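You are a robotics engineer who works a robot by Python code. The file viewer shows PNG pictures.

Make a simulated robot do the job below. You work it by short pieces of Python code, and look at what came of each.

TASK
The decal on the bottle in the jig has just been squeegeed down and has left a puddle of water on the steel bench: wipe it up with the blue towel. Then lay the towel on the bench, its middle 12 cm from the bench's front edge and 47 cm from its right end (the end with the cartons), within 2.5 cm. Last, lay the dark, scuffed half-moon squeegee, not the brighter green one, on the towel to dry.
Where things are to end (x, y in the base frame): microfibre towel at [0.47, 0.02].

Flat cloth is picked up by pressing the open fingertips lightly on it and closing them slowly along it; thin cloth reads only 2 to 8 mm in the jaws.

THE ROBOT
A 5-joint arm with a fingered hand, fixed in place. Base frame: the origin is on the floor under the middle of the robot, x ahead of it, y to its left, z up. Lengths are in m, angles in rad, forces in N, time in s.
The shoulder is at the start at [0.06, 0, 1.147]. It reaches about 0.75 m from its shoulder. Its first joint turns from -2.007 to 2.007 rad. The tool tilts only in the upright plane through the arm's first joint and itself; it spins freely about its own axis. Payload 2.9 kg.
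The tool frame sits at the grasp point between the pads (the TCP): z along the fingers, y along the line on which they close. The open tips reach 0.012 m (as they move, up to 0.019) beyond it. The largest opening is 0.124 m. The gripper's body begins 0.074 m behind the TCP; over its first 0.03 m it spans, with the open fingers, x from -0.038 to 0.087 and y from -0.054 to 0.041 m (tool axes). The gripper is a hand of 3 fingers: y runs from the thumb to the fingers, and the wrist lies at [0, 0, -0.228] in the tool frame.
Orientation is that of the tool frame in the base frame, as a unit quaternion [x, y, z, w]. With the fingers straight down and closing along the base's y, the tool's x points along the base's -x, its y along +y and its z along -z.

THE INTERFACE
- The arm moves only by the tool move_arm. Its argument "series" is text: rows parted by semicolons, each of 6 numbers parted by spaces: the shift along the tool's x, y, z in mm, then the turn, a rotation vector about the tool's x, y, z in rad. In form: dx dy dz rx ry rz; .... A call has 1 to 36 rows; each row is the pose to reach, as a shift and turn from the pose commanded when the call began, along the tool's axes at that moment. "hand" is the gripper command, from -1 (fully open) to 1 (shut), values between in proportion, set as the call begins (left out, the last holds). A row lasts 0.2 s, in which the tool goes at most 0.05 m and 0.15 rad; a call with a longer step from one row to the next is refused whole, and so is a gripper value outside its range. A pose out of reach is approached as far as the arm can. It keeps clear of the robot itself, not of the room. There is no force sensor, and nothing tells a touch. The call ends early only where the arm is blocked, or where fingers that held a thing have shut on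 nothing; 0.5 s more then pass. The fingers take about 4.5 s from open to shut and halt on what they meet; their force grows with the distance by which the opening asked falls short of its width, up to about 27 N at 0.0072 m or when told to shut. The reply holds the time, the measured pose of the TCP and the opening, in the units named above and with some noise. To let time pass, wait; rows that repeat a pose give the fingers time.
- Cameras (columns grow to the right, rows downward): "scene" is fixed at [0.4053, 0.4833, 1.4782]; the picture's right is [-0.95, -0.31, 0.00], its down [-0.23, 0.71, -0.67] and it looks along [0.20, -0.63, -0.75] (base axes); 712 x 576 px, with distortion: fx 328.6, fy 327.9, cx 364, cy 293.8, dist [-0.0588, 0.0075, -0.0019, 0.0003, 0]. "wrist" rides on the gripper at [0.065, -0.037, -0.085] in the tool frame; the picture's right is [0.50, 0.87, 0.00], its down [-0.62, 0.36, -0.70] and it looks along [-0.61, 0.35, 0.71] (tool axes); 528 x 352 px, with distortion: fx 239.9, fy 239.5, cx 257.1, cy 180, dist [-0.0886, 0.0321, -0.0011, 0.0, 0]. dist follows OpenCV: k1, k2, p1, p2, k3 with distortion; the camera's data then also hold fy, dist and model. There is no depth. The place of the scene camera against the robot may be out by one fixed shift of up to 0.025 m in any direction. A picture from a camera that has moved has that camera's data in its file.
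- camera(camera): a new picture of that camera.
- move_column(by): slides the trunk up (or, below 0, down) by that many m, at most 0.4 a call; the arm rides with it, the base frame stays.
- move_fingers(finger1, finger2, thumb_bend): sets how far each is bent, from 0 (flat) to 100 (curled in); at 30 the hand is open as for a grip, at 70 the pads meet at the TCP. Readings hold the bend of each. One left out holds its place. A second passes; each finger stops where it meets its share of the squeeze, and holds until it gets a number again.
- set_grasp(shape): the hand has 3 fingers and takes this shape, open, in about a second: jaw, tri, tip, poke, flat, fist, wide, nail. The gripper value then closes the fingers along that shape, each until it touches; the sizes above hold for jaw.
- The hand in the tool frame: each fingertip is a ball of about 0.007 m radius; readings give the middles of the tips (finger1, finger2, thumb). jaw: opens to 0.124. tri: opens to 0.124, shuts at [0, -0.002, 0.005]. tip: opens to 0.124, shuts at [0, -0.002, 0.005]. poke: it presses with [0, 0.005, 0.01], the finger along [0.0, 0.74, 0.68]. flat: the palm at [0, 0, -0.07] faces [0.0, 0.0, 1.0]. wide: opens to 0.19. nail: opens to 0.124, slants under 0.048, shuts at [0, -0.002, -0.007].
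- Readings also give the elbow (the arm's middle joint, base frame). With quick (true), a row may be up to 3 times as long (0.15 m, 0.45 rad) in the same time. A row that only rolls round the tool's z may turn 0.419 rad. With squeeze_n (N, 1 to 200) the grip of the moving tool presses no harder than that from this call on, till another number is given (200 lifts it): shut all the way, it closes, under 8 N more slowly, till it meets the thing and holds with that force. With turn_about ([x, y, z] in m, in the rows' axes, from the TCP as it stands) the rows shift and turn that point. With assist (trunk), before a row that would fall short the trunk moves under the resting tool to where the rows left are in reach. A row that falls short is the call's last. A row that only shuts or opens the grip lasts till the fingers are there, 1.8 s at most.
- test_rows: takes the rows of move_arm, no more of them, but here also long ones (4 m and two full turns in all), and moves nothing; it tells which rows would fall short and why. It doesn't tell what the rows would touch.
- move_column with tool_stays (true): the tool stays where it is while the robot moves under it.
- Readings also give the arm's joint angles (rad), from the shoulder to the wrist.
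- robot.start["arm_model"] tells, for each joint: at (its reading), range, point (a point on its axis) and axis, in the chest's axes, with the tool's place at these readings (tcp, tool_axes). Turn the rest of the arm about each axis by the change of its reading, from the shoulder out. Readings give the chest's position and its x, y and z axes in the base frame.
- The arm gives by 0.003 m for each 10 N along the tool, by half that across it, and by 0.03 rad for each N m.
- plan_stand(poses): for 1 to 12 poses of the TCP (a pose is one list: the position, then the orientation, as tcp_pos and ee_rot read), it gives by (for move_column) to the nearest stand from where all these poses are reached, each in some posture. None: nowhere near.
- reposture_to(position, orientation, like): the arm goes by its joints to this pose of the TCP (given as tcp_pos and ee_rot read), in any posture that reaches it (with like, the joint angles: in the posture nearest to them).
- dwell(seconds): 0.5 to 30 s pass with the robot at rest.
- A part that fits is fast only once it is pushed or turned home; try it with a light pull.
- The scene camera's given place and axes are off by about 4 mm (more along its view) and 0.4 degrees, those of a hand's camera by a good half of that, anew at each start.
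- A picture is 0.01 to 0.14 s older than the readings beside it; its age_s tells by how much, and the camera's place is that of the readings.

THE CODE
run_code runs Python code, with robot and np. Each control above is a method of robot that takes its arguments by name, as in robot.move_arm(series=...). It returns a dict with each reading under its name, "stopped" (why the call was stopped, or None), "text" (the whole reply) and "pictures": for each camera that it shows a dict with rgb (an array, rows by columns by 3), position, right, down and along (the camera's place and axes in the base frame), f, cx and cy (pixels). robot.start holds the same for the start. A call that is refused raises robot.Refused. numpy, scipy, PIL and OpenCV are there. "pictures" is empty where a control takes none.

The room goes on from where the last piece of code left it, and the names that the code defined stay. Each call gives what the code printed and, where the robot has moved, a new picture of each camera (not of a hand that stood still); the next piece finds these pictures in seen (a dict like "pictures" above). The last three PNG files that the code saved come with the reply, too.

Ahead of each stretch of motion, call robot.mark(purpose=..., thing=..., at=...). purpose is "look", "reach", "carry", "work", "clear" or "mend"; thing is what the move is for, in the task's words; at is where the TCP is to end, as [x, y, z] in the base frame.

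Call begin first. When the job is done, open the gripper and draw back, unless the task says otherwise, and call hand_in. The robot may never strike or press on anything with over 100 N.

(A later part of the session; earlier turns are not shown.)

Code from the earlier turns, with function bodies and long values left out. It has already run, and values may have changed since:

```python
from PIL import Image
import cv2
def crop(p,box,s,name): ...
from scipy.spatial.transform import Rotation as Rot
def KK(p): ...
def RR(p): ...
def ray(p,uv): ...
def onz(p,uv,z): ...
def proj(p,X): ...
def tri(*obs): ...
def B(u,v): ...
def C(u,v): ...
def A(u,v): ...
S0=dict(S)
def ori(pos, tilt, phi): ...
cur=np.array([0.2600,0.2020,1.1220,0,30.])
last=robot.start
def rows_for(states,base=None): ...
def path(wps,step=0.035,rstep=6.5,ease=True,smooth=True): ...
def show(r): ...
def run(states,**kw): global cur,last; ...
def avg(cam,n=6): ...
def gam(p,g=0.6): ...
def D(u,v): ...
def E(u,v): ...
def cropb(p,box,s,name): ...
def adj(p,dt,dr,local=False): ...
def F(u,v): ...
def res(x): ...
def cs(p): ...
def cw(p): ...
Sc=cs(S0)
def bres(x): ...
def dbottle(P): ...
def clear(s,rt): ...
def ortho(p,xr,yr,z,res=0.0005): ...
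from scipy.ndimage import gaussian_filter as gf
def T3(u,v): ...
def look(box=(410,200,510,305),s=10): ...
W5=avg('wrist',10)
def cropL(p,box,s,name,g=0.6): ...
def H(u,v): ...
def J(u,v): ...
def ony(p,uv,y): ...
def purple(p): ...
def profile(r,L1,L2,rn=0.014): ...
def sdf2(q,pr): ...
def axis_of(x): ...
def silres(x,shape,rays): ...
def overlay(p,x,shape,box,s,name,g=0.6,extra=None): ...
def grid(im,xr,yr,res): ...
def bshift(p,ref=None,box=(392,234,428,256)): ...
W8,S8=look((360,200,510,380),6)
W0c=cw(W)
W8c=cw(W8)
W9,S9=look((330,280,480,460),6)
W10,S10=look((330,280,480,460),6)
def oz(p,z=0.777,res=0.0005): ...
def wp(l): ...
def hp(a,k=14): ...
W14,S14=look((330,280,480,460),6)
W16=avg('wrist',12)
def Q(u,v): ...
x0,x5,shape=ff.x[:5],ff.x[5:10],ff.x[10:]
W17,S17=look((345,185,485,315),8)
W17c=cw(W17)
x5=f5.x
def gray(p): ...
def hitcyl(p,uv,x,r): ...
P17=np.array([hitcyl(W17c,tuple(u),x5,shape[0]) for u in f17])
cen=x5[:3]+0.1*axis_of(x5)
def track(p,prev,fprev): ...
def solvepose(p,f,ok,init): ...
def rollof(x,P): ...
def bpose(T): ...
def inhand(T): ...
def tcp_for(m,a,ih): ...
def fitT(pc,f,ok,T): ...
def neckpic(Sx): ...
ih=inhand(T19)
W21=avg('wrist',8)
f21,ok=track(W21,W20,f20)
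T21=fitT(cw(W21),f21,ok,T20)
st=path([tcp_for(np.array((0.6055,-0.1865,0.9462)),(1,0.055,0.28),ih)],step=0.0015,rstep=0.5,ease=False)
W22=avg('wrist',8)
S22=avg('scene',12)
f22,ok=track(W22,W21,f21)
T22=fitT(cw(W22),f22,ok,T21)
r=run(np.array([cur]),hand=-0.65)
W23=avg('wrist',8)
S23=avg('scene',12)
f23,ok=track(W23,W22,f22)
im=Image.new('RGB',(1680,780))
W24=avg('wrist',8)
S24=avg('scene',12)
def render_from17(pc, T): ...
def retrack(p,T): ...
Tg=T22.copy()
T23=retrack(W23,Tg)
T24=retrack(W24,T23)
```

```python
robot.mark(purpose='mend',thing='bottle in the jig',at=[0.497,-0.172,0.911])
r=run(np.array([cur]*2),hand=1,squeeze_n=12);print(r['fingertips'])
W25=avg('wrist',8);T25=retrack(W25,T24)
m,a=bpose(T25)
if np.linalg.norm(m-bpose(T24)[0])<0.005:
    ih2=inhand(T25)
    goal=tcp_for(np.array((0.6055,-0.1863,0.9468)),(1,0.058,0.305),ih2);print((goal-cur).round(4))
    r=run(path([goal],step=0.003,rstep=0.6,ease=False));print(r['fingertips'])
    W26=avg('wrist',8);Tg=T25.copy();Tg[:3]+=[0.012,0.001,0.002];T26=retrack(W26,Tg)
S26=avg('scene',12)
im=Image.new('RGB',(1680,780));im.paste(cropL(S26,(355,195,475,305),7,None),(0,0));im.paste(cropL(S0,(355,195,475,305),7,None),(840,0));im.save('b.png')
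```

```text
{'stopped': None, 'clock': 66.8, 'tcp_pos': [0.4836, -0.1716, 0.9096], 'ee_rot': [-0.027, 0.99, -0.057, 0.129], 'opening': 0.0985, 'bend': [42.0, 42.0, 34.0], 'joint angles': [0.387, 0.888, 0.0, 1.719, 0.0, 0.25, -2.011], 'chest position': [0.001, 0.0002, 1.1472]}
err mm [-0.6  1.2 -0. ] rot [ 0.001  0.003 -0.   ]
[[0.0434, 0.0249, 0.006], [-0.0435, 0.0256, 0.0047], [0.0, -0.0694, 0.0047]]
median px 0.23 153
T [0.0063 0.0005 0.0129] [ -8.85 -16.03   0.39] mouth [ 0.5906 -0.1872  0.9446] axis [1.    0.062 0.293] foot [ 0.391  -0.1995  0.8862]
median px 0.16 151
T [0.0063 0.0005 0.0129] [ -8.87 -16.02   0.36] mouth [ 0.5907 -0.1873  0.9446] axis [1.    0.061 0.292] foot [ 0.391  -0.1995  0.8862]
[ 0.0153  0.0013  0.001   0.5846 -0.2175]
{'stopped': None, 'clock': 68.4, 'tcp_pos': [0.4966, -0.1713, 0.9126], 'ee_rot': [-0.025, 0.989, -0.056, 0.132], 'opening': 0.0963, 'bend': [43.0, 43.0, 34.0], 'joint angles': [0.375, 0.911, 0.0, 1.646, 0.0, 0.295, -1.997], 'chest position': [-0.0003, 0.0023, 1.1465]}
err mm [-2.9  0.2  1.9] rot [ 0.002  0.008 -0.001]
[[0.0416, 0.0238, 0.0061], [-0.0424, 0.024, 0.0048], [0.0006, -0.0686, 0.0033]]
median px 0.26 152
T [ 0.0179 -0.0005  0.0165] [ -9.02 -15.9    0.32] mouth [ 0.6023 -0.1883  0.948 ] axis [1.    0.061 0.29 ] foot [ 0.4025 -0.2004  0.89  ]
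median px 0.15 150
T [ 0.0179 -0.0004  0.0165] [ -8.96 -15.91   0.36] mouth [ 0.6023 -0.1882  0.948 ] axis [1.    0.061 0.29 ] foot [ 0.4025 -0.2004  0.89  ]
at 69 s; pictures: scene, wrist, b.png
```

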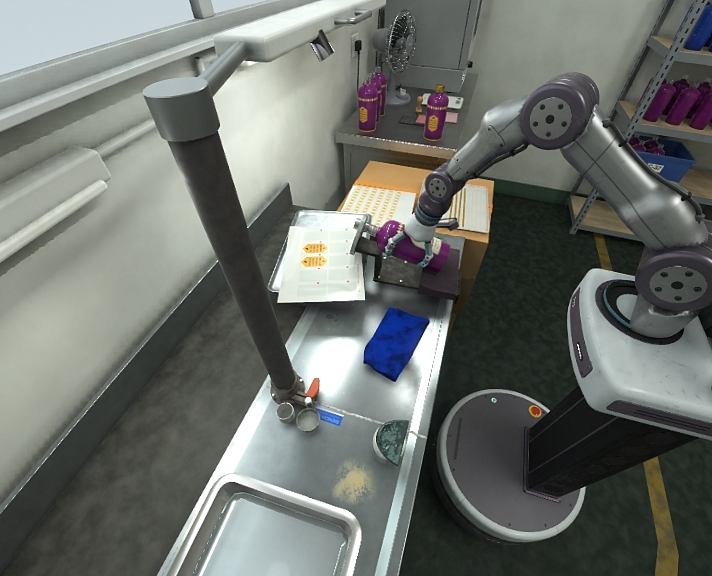

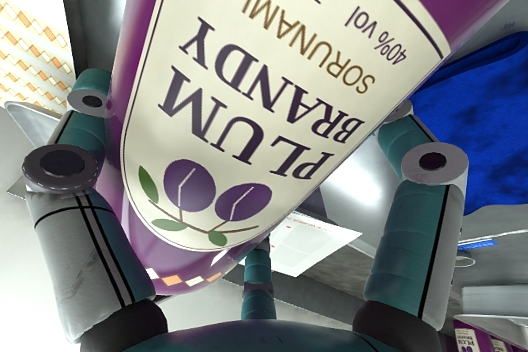

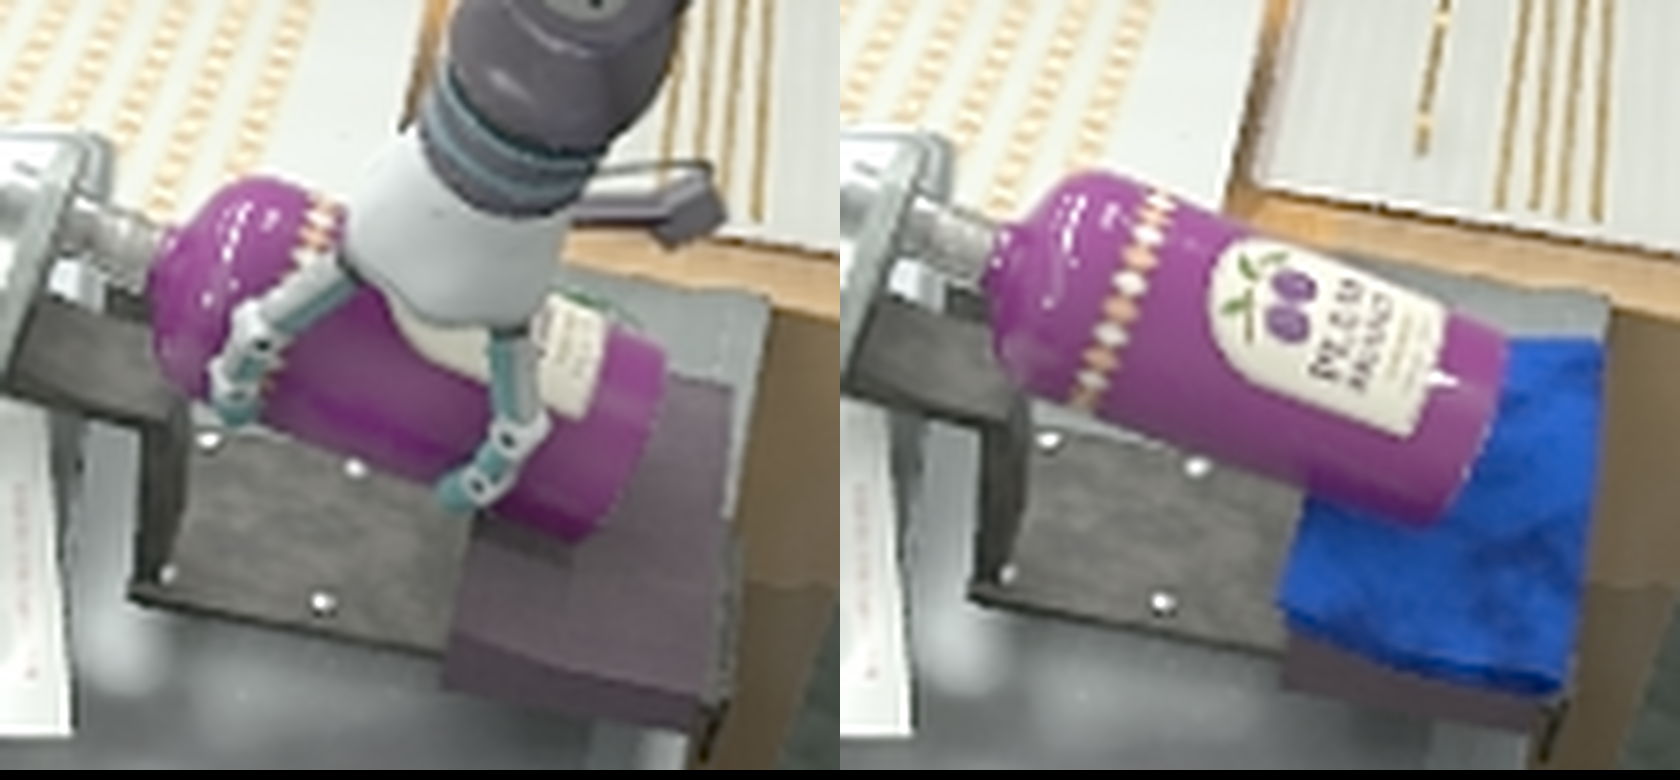

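```python
robot.mark(purpose='clear',thing='bottle in the jig',at=[0.47,-0.16,1.0])
r=run(np.array([cur]),hand=-0.65);print(r['fingertips'])
W27=avg('wrist',8);T27=retrack(W27,T26);S27=avg('scene',12)
im=Image.new('RGB',(1680,780));im.paste(cropL(S27,(355,195,475,305),7,None),(0,0));im.paste(cropL(S0,(355,195,475,305),7,None),(840,0));im.save('b.png')
```

```text
{'stopped': None, 'clock': 70.1, 'tcp_pos': [0.4994, -0.1708, 0.9105], 'ee_rot': [-0.025, 0.989, -0.056, 0.132], 'opening': 0.1572, 'bend': [12.0, 12.0, 7.0], 'joint angles': [0.372, 0.916, 0.0, 1.641, 0.0, 0.293, -1.993], 'chest position': [0.0008, -0.0005, 1.1472]}
err mm [-0.1  0.7 -0.2] rot [ 0.002  0.008 -0.001]
[[0.0739, 0.0426, -0.0059], [-0.0737, 0.043, -0.0064], [0.0006, -0.0849, -0.0058]]
median px 20.15 130
T [0.0154 0.0077 0.0246] [-14.1  -18.67   9.53] mouth [ 0.5964 -0.1615  0.9581] axis [1.    0.249 0.321] foot [ 0.4034 -0.2096  0.8962]
median px 18.35 128
T [0.0178 0.0087 0.036 ] [-16.13 -28.86   7.87] mouth [ 0.5917 -0.1607  0.9869] axis [1.    0.266 0.53 ] foot [ 0.4126 -0.2084  0.8919]
at 70 s; pictures: scene, wrist, b.png
```

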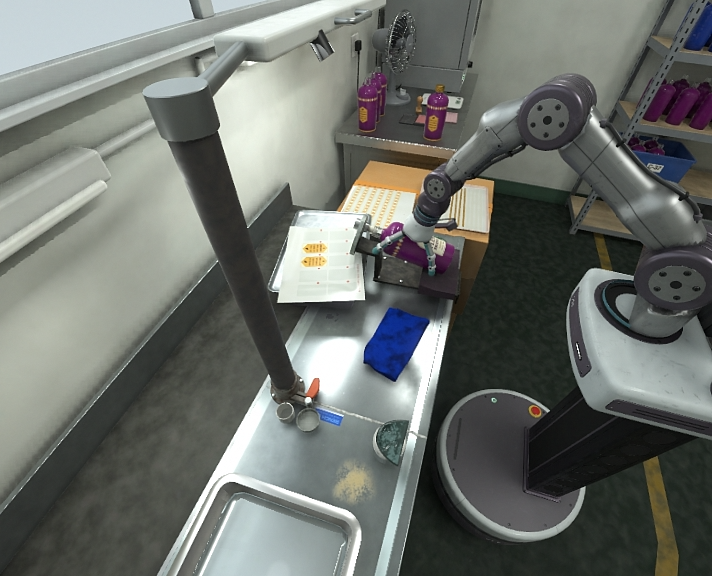

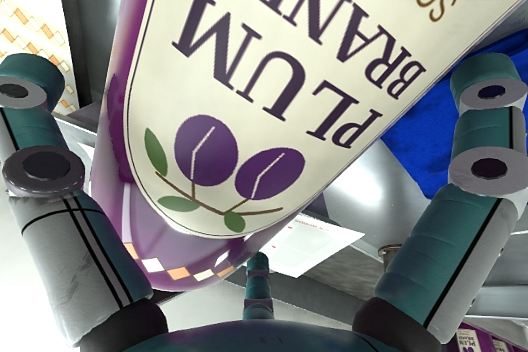

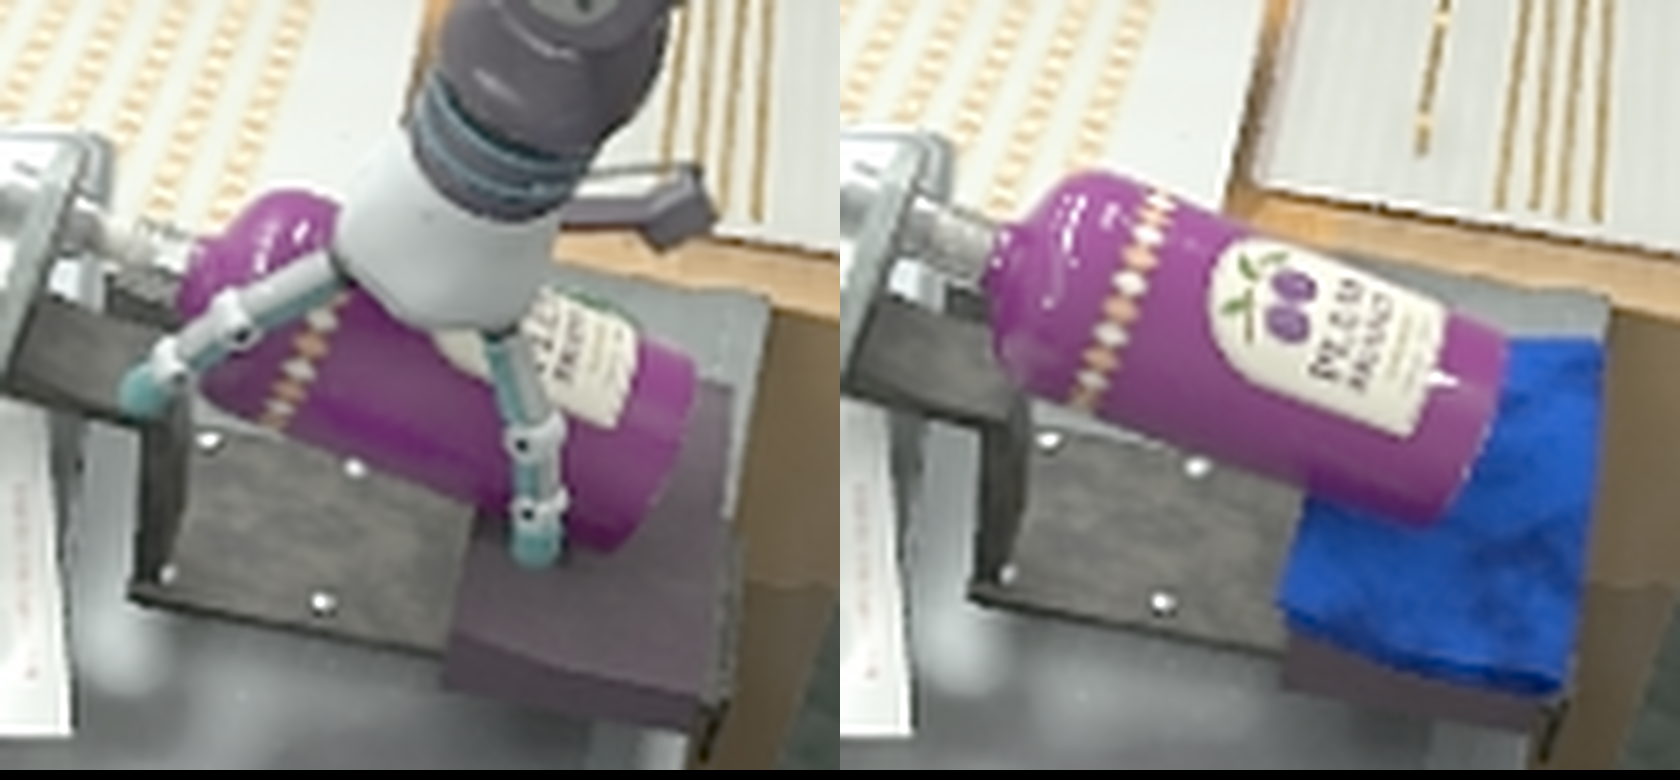

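```python
T27=retrack(W27,T24)
up=-ori(cur[:3],cur[3],cur[4])[:,2]
p1=cur[:3]+0.04*up;p2=cur[:3]+0.085*up
robot.mark(purpose='clear',thing='bottle in the jig',at=list(p2.round(3)))
r=run(path([[*p1,16,33],[*p2,14,34]],step=0.022))
robot.mark(purpose='reach',thing='dark, scuffed half-moon squeegee',at=[0.42,0.268,0.843])
st=path([[0.455,-0.08,1.005,9,40],[0.43,0.12,0.965,2,53],[0.42,0.266,0.905,0,60]],step=0.038)
r=run(st,hand=-0.3)
W28=avg('wrist',12);S28=avg('scene',12);W28c=cw(W28)
crop(gam(W28,0.8),(0,0,528,352),3,'a.png')
xr,yr=(0.36,0.48),(0.20,0.34)
Image.fromarray(np.hstack([grid(ortho(gam(q,0.8),xr,yr,0.84,0.00025),xr,yr,0.00025) for q in(Sc,W0c,W28c)])).save('b.png')
im=Image.new('RGB',(1680,780));im.paste(cropL(S28,(355,195,475,305),7,None),(0,0));im.paste(cropL(S0,(355,195,475,305),7,None),(840,0));im.save('c.png')
```

```text
median px 0.58 91
T [0.0079 0.0006 0.0121] [ -7.62 -16.     0.49] mouth [ 0.5923 -0.1872  0.9439] axis [1.    0.06  0.293] foot [ 0.3927 -0.1993  0.8854]
median px 0.57 89
T [0.008  0.0007 0.0123] [ -7.52 -16.16   0.49] mouth [ 0.5923 -0.1872  0.9443] axis [1.    0.06  0.296] foot [ 0.3928 -0.1992  0.8853]
{'stopped': None, 'clock': 71.5, 'tcp_pos': [0.4773, -0.1608, 0.9918], 'ee_rot': [-0.035, 0.992, -0.048, 0.113], 'opening': 0.1571, 'bend': [12.0, 12.0, 7.0], 'joint angles': [0.37, 0.681, 0.0, 1.7, 0.0, 0.513, -2.011], 'chest position': [0.0005, -0.0003, 1.1472]}
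err mm [ 0.9  1.7 -0.1] rot [ 0.    -0.002  0.001]
{'stopped': None, 'clock': 74.5, 'tcp_pos': [0.4217, 0.2669, 0.9039], 'ee_rot': [-0.261, 0.965, -0.002, -0.003], 'opening': 0.1237, 'bend': [30.0, 30.0, 30.0], 'joint angles': [-0.635, 1.021, 0.0, 1.354, 0.0, 0.773, -1.461], 'chest position': [0.0007, 0.0025, 1.1471]}
err mm [ 1.7  0.9 -1.1] rot [-0.005  0.005  0.005]
at 74 s; pictures: scene, wrist, a.png, b.png, c.png
```

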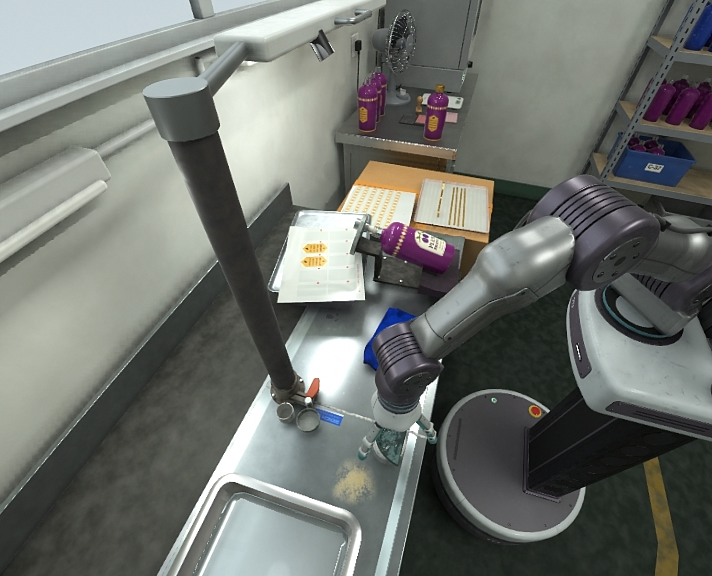

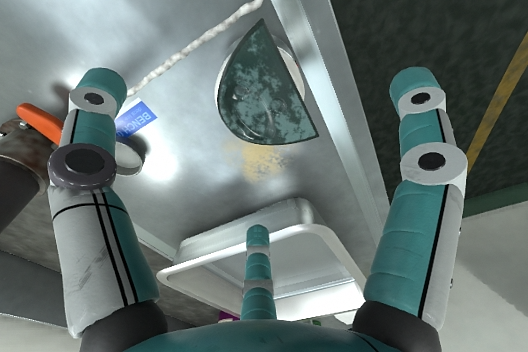

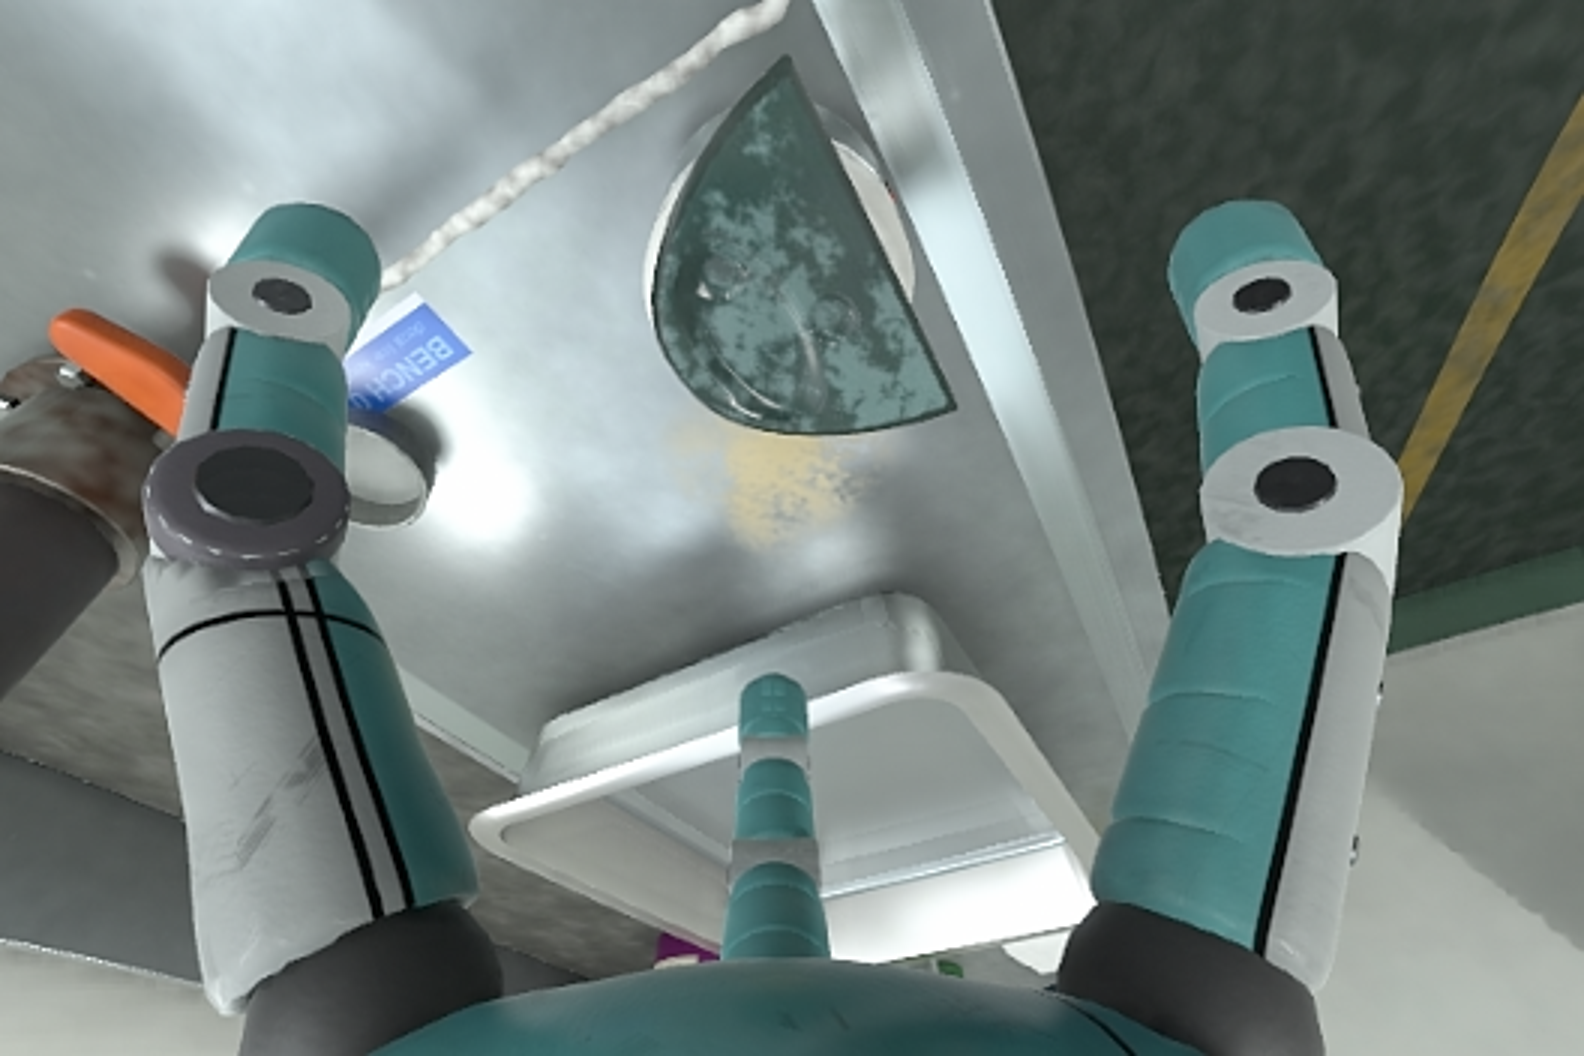

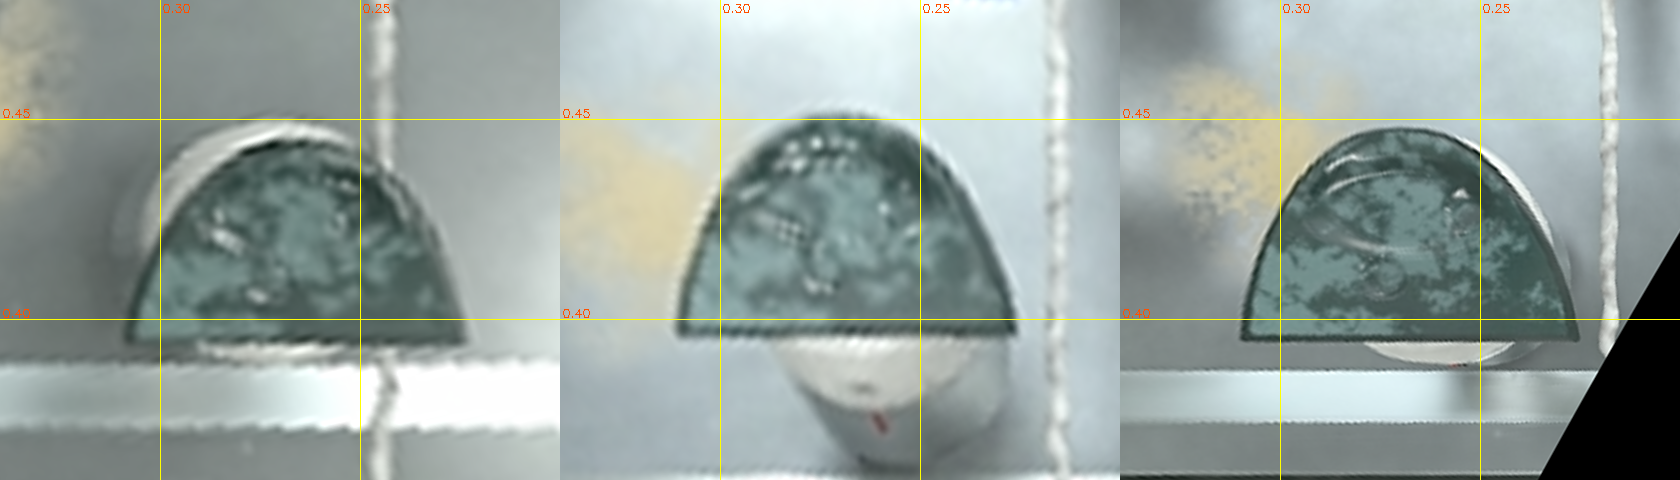

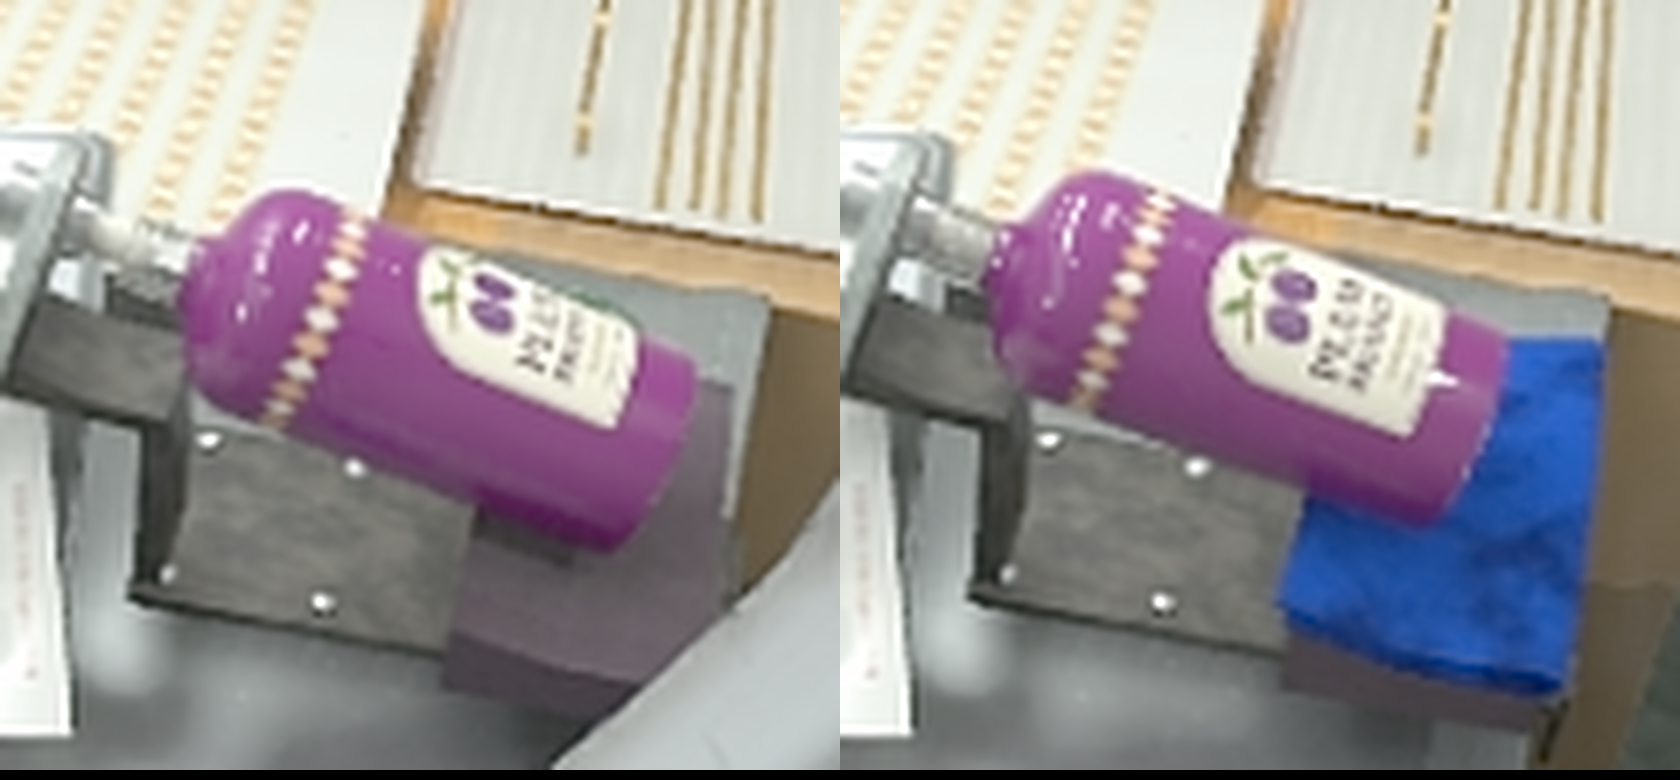

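```python
W14c=cw(W14);W9c=cw(W9);W10c=cw(W10)
im=Image.new('RGB',(1600,1100))
im.paste(cropL(W5,(448,190,528,275),8,None,0.9),(0,0));im.paste(cropL(W8,(428,150,528,250),6,None,0.9),(640,0));im.paste(cropL(W14,(448,115,528,195),5,None,0.9),(0,690));im.paste(cropL(W9,(448,215,528,315),5,None,0.9),(640,600));im.paste(cropL(W10,(448,235,528,335),5,None,0.9),(1100,600))
im.paste(cropL(W16,(468,150,528,220),6,None,0.9),(1240,0))
im.save('a.png');cropL(W28,(200,10,330,155),8,'b.png',0.8)
print('c1',tri((W28c,T3(787,55)),(W0c,C(548,269)),(W8c,T3(1511,591))),'c2',tri((W28c,T3(957,410)),(W0c,C(760,374))),tri((W28c,T3(957,410)),(Sc,B(688,680))))
for xr_,yr_ in [((0.398,0.412),(0.24,0.30)),((0.41,0.425),(0.245,0.295)),((0.422,0.44),(0.252,0.288))]:
  for nm,q in (('W0',W0c),('S',Sc),('W14',W14c),('W8',W8c)):
    sc=[];zs=np.arange(0.83,0.856,0.0005)
    for z in zs:
        a=ortho(q,xr_,yr_,z)[...,1];b=ortho(W28c,xr_,yr_,z)[...,1];m=a>0
        sc.append(np.corrcoef(np.minimum(gf(a,1),120)[m],np.minimum(gf(b,2),120)[m])[0,1] if m.sum()>200 else 0)
    print(xr_,nm,zs[np.argmax(sc)].round(4),np.max(sc).round(2))
```

```text
c1 (array([0.3952, 0.2258, 0.8401]), [0.0005, 0.0013, 0.001]) c2 (array([0.3955, 0.3098, 0.8412]), [0.0006, 0.0006]) (array([0.395 , 0.309 , 0.8416]), [0.0001, 0.0001])
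(0.398, 0.412) W0 0.844 0.81
(0.398, 0.412) S 0.843 0.87
(0.398, 0.412) W14 0.841 0.64
(0.398, 0.412) W8 0.8415 0.54
(0.41, 0.425) W0 0.847 0.54
(0.41, 0.425) S 0.8435 0.77
(0.41, 0.425) W14 0.841 0.62
(0.41, 0.425) W8 0.842 0.44
(0.422, 0.44) W0 0.8445 0.65
(0.422, 0.44) S 0.842 0.58
(0.422, 0.44) W14 0.8525 0.31
(0.422, 0.44) W8 0.842 0.56
at 74 s; pictures: a.png, b.png
```

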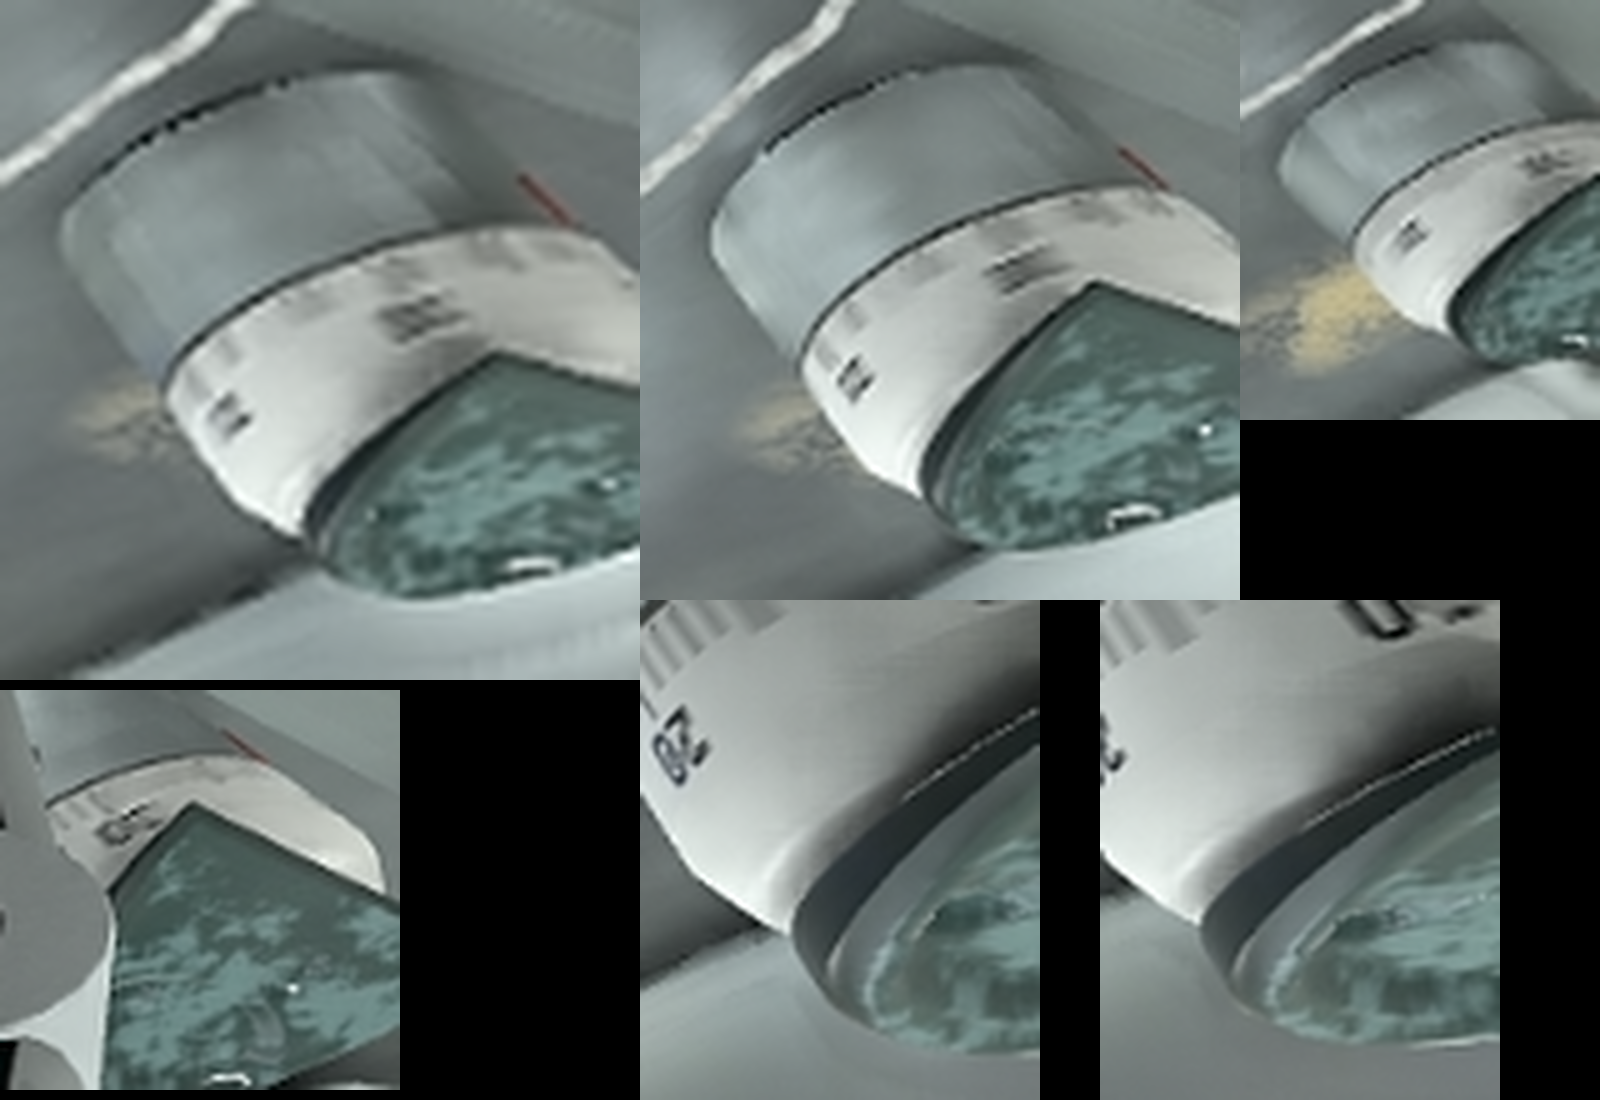

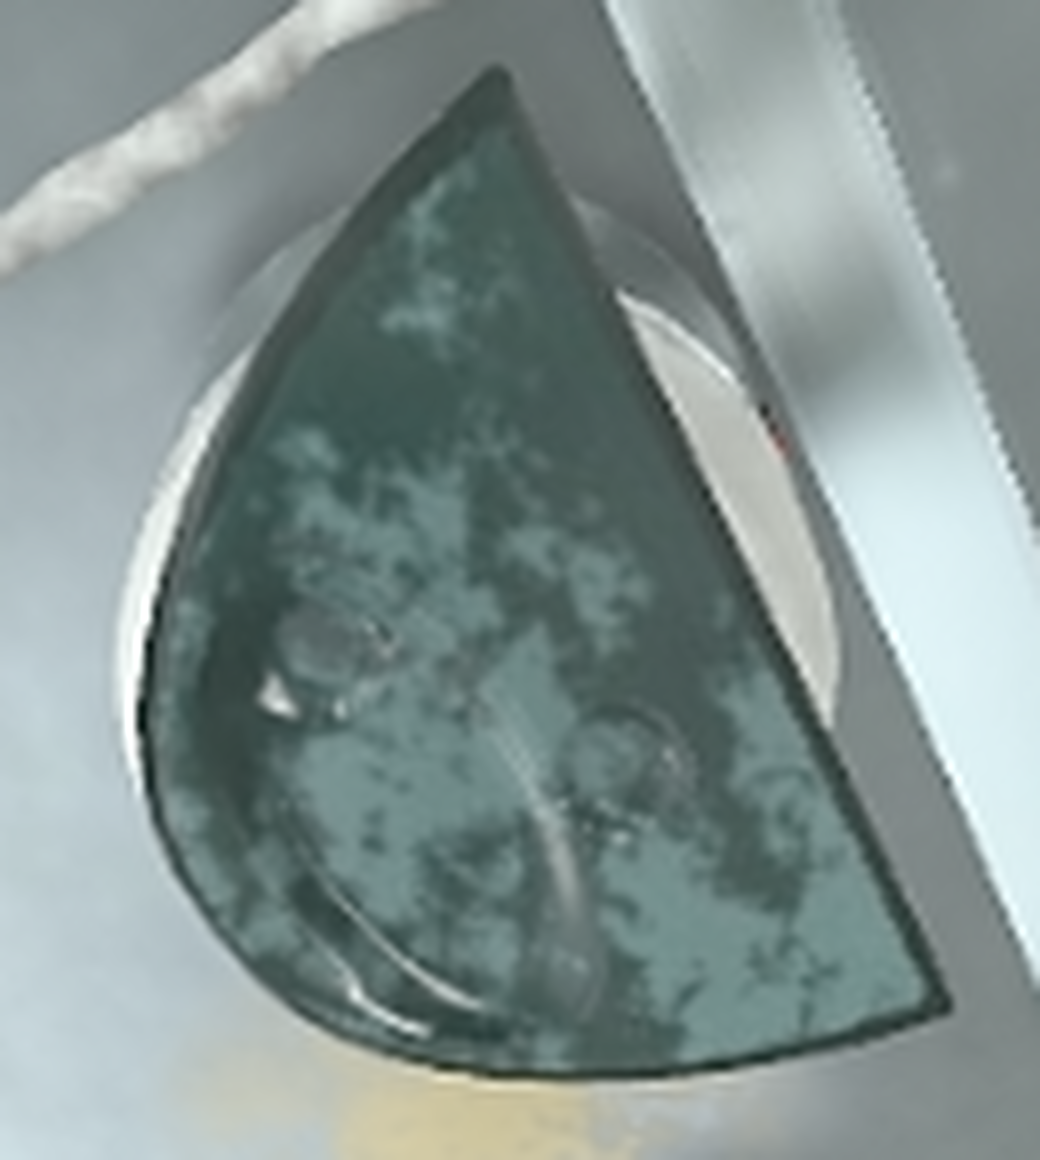

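```python
r=robot.set_grasp(shape='tip');print(r['fingertips'])
st=path([[0.4205,0.2672,0.845,0,60]],step=0.007)
r=run(st,hand=-0.18);print(r['fingertips'])
W29,S29=look((340,380,450,490),8)
```

```text
[[0.0584, 0.0341, 0.0055], [-0.0589, 0.0339, 0.0052], [-0.0006, -0.0683, 0.005]]
{'stopped': None, 'clock': 77.9, 'tcp_pos': [0.4198, 0.2672, 0.8443], 'ee_rot': [-0.259, 0.966, -0.001, -0.003], 'opening': 0.0729, 'bend': [47.0, 47.0, 46.0], 'joint angles': [-0.637, 1.166, 0.0, 1.316, 0.0, 0.663, -1.459], 'chest position': [0.0007, 0.0025, 1.1471]}
err mm [-0.7  0.  -0.7] rot [-0.003  0.005  0.   ]
[[0.0365, 0.0223, 0.0052], [-0.0376, 0.0222, 0.0043], [-0.0001, -0.0436, 0.0053]]
cam err mm [-0.5  0.  -0.1]
at 78 s; pictures: scene, wrist, a.png, b.png
```

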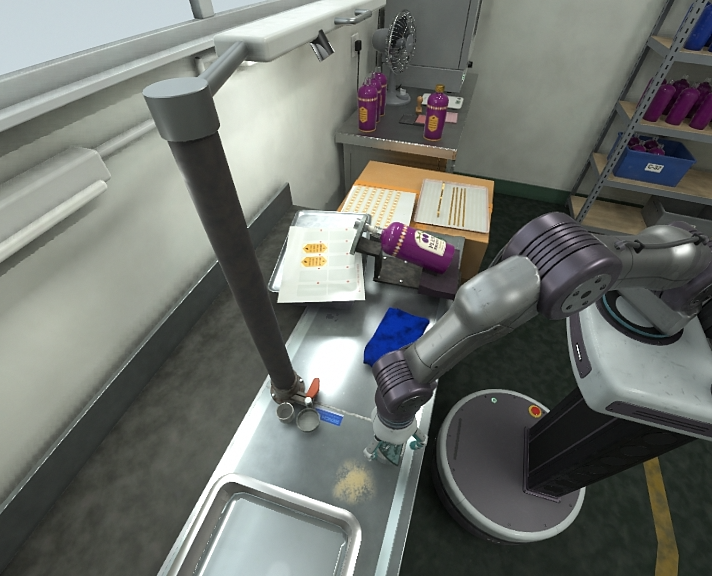

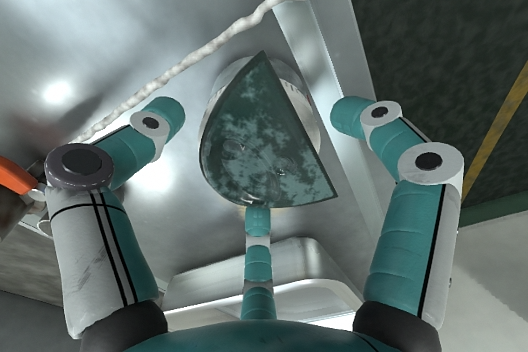

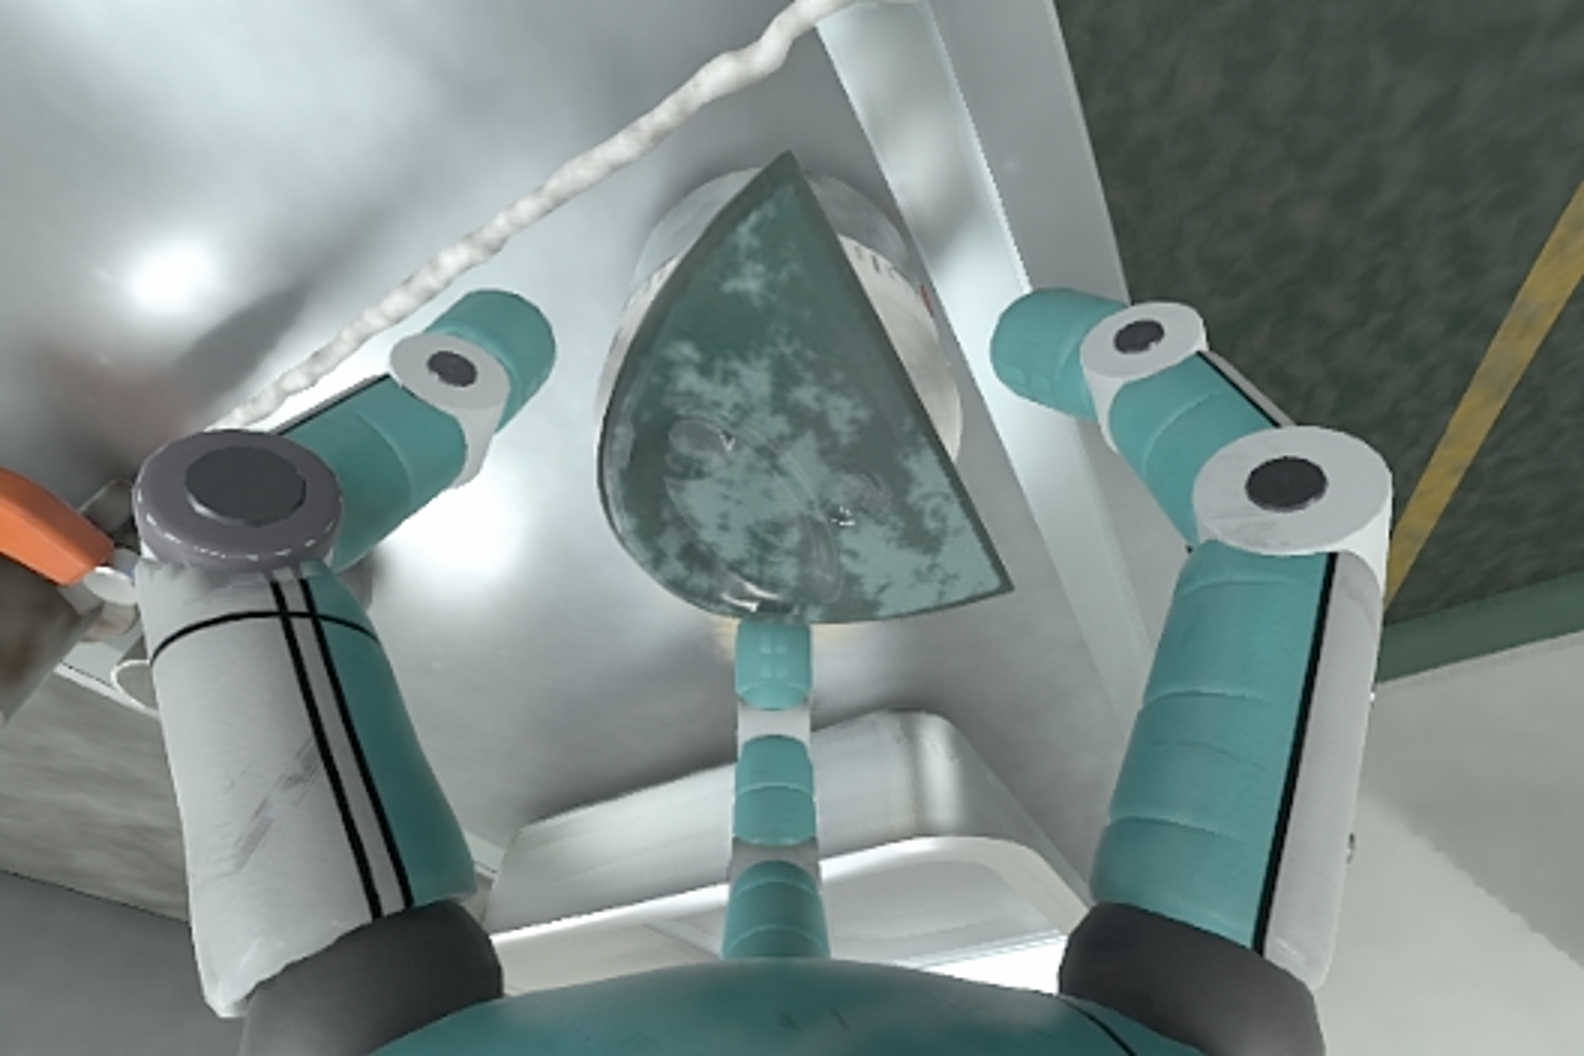

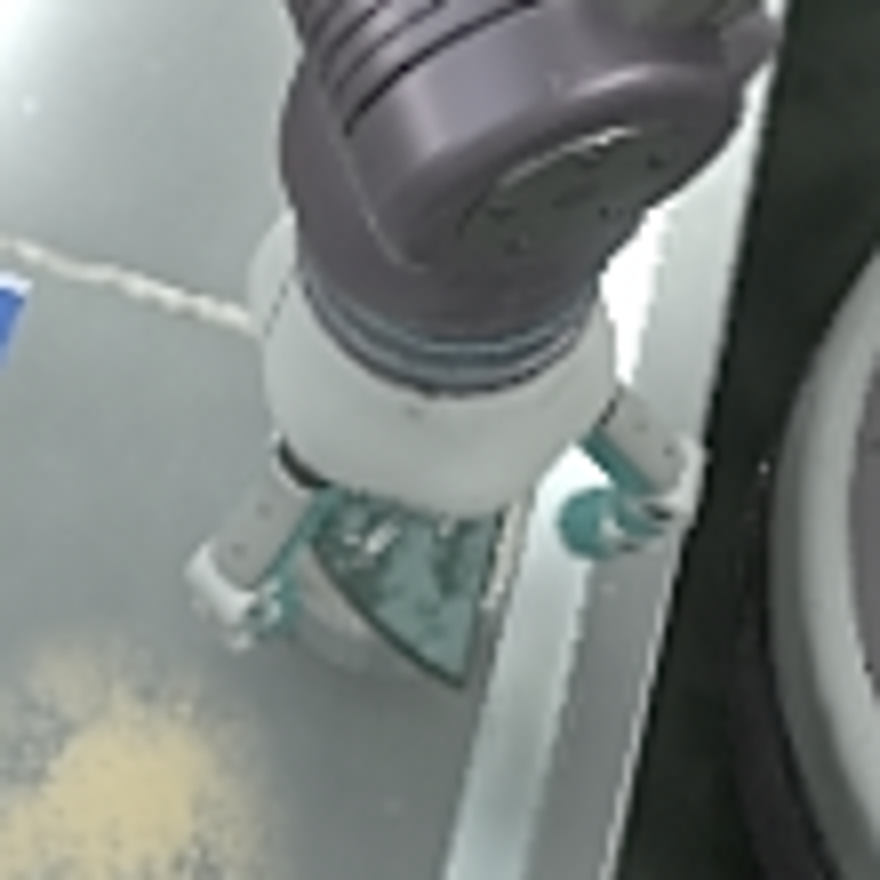

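```python
W29c=cw(W29)
c1=tri((W28c,T3(787,55)),(W29c,T3(791,150)),(W14c,(448+193/5-.5,115+112/5-.5)));c2=tri((W28c,T3(957,410)),(W29c,T3(1014,590)));print(c1,c2)
if abs(c2[0][2]-0.8405)<0.003:
    r=run(np.array([cur]*2),hand=1,squeeze_n=6);print(r['fingertips'])
    W30,S30=look((340,380,450,490),8)
```

```text
(array([0.3953, 0.226 , 0.8385]), [0.0005, 0.0008, 0.0008]) (array([0.3943, 0.3049, 0.8472]), [0.0004, 0.0004])
at 78 s; pictures: none, as the robot has not moved
```

```python
print(tri((W28c,T3(957,410)),(W29c,T3(1014,590)),(W0c,C(760,374)),(Sc,B(688,680))),tri((W29c,T3(1014,590)),(Sc,B(688,680))),tri((W29c,T3(1014,590)),(W0c,C(760,374))))
for z in(0.836,0.839,0.842,0.845):
    a=onz(W29c,T3(791,150),z);b=onz(W29c,T3(1014,590),z);a2=onz(W28c,T3(787,55),z);b2=onz(W28c,T3(957,410),z)
    print(z,a.round(4),b.round(4),np.linalg.norm(a-b).round(4),np.linalg.norm(a2-b2).round(4),np.linalg.norm(onz(Sc,B(745,452),z)-onz(Sc,B(688,680),z)).round(4))
Rm=Rot.from_quat(last['ee_rot']).as_matrix();tp=np.array(last['tcp_pos'])+np.array(last['fingertips'])@Rm.T
print(tp.round(4),(proj(W29c,tp)+.5)*3)
```

```text
(array([0.3948, 0.3092, 0.8429]), [0.0011, 0.0007, 0.0005, 0.0001]) (array([0.3946, 0.3095, 0.8434]), [0.0003, 0.0003]) (array([0.3944, 0.3093, 0.8437]), [0.0002, 0.0002])
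0.836 [0.3949 0.2272 0.836 ] [0.3952 0.3186 0.836 ] 0.0914 0.0871 0.0864
0.839 [0.3946 0.2264 0.839 ] [0.3948 0.3149 0.839 ] 0.0885 0.0853 0.086
0.842 [0.3942 0.2257 0.842 ] [0.3945 0.3113 0.842 ] 0.0856 0.0836 0.0856
0.845 [0.3939 0.225  0.845 ] [0.3941 0.3076 0.845 ] 0.0826 0.0818 0.0851
[[0.377  0.2682 0.8393]
 [0.4412 0.3052 0.8398]
 [0.4417 0.2295 0.839 ]] [[1040.14419238  360.43863021]
 [ 777.16546452  641.81771189]
 [ 509.95947308  350.77724163]]
at 78 s; pictures: none, as the robot has not moved
```

```python
r=run(np.array([cur]*2),hand=1,squeeze_n=6);print(r['fingertips'])
W30,S30=look((340,380,450,490),8)
```

```text
{'stopped': None, 'clock': 79.7, 'tcp_pos': [0.4206, 0.2673, 0.8456], 'ee_rot': [-0.259, 0.966, -0.001, -0.003], 'opening': 0.0501, 'bend': [54.0, 53.0, 54.0], 'joint angles': [-0.637, 1.166, 0.0, 1.316, 0.0, 0.663, -1.459], 'chest position': [0.0006, 0.0024, 1.1472]}
err mm [0.1 0.1 0.6] rot [-0.003  0.005  0.   ]
[[0.0265, 0.0161, 0.0051], [-0.0285, 0.0167, 0.0059], [0.0001, -0.0297, 0.0044]]
cam err mm [ 0.6  1.2 -0.6]
at 80 s; pictures: scene, wrist, a.png, b.png
```

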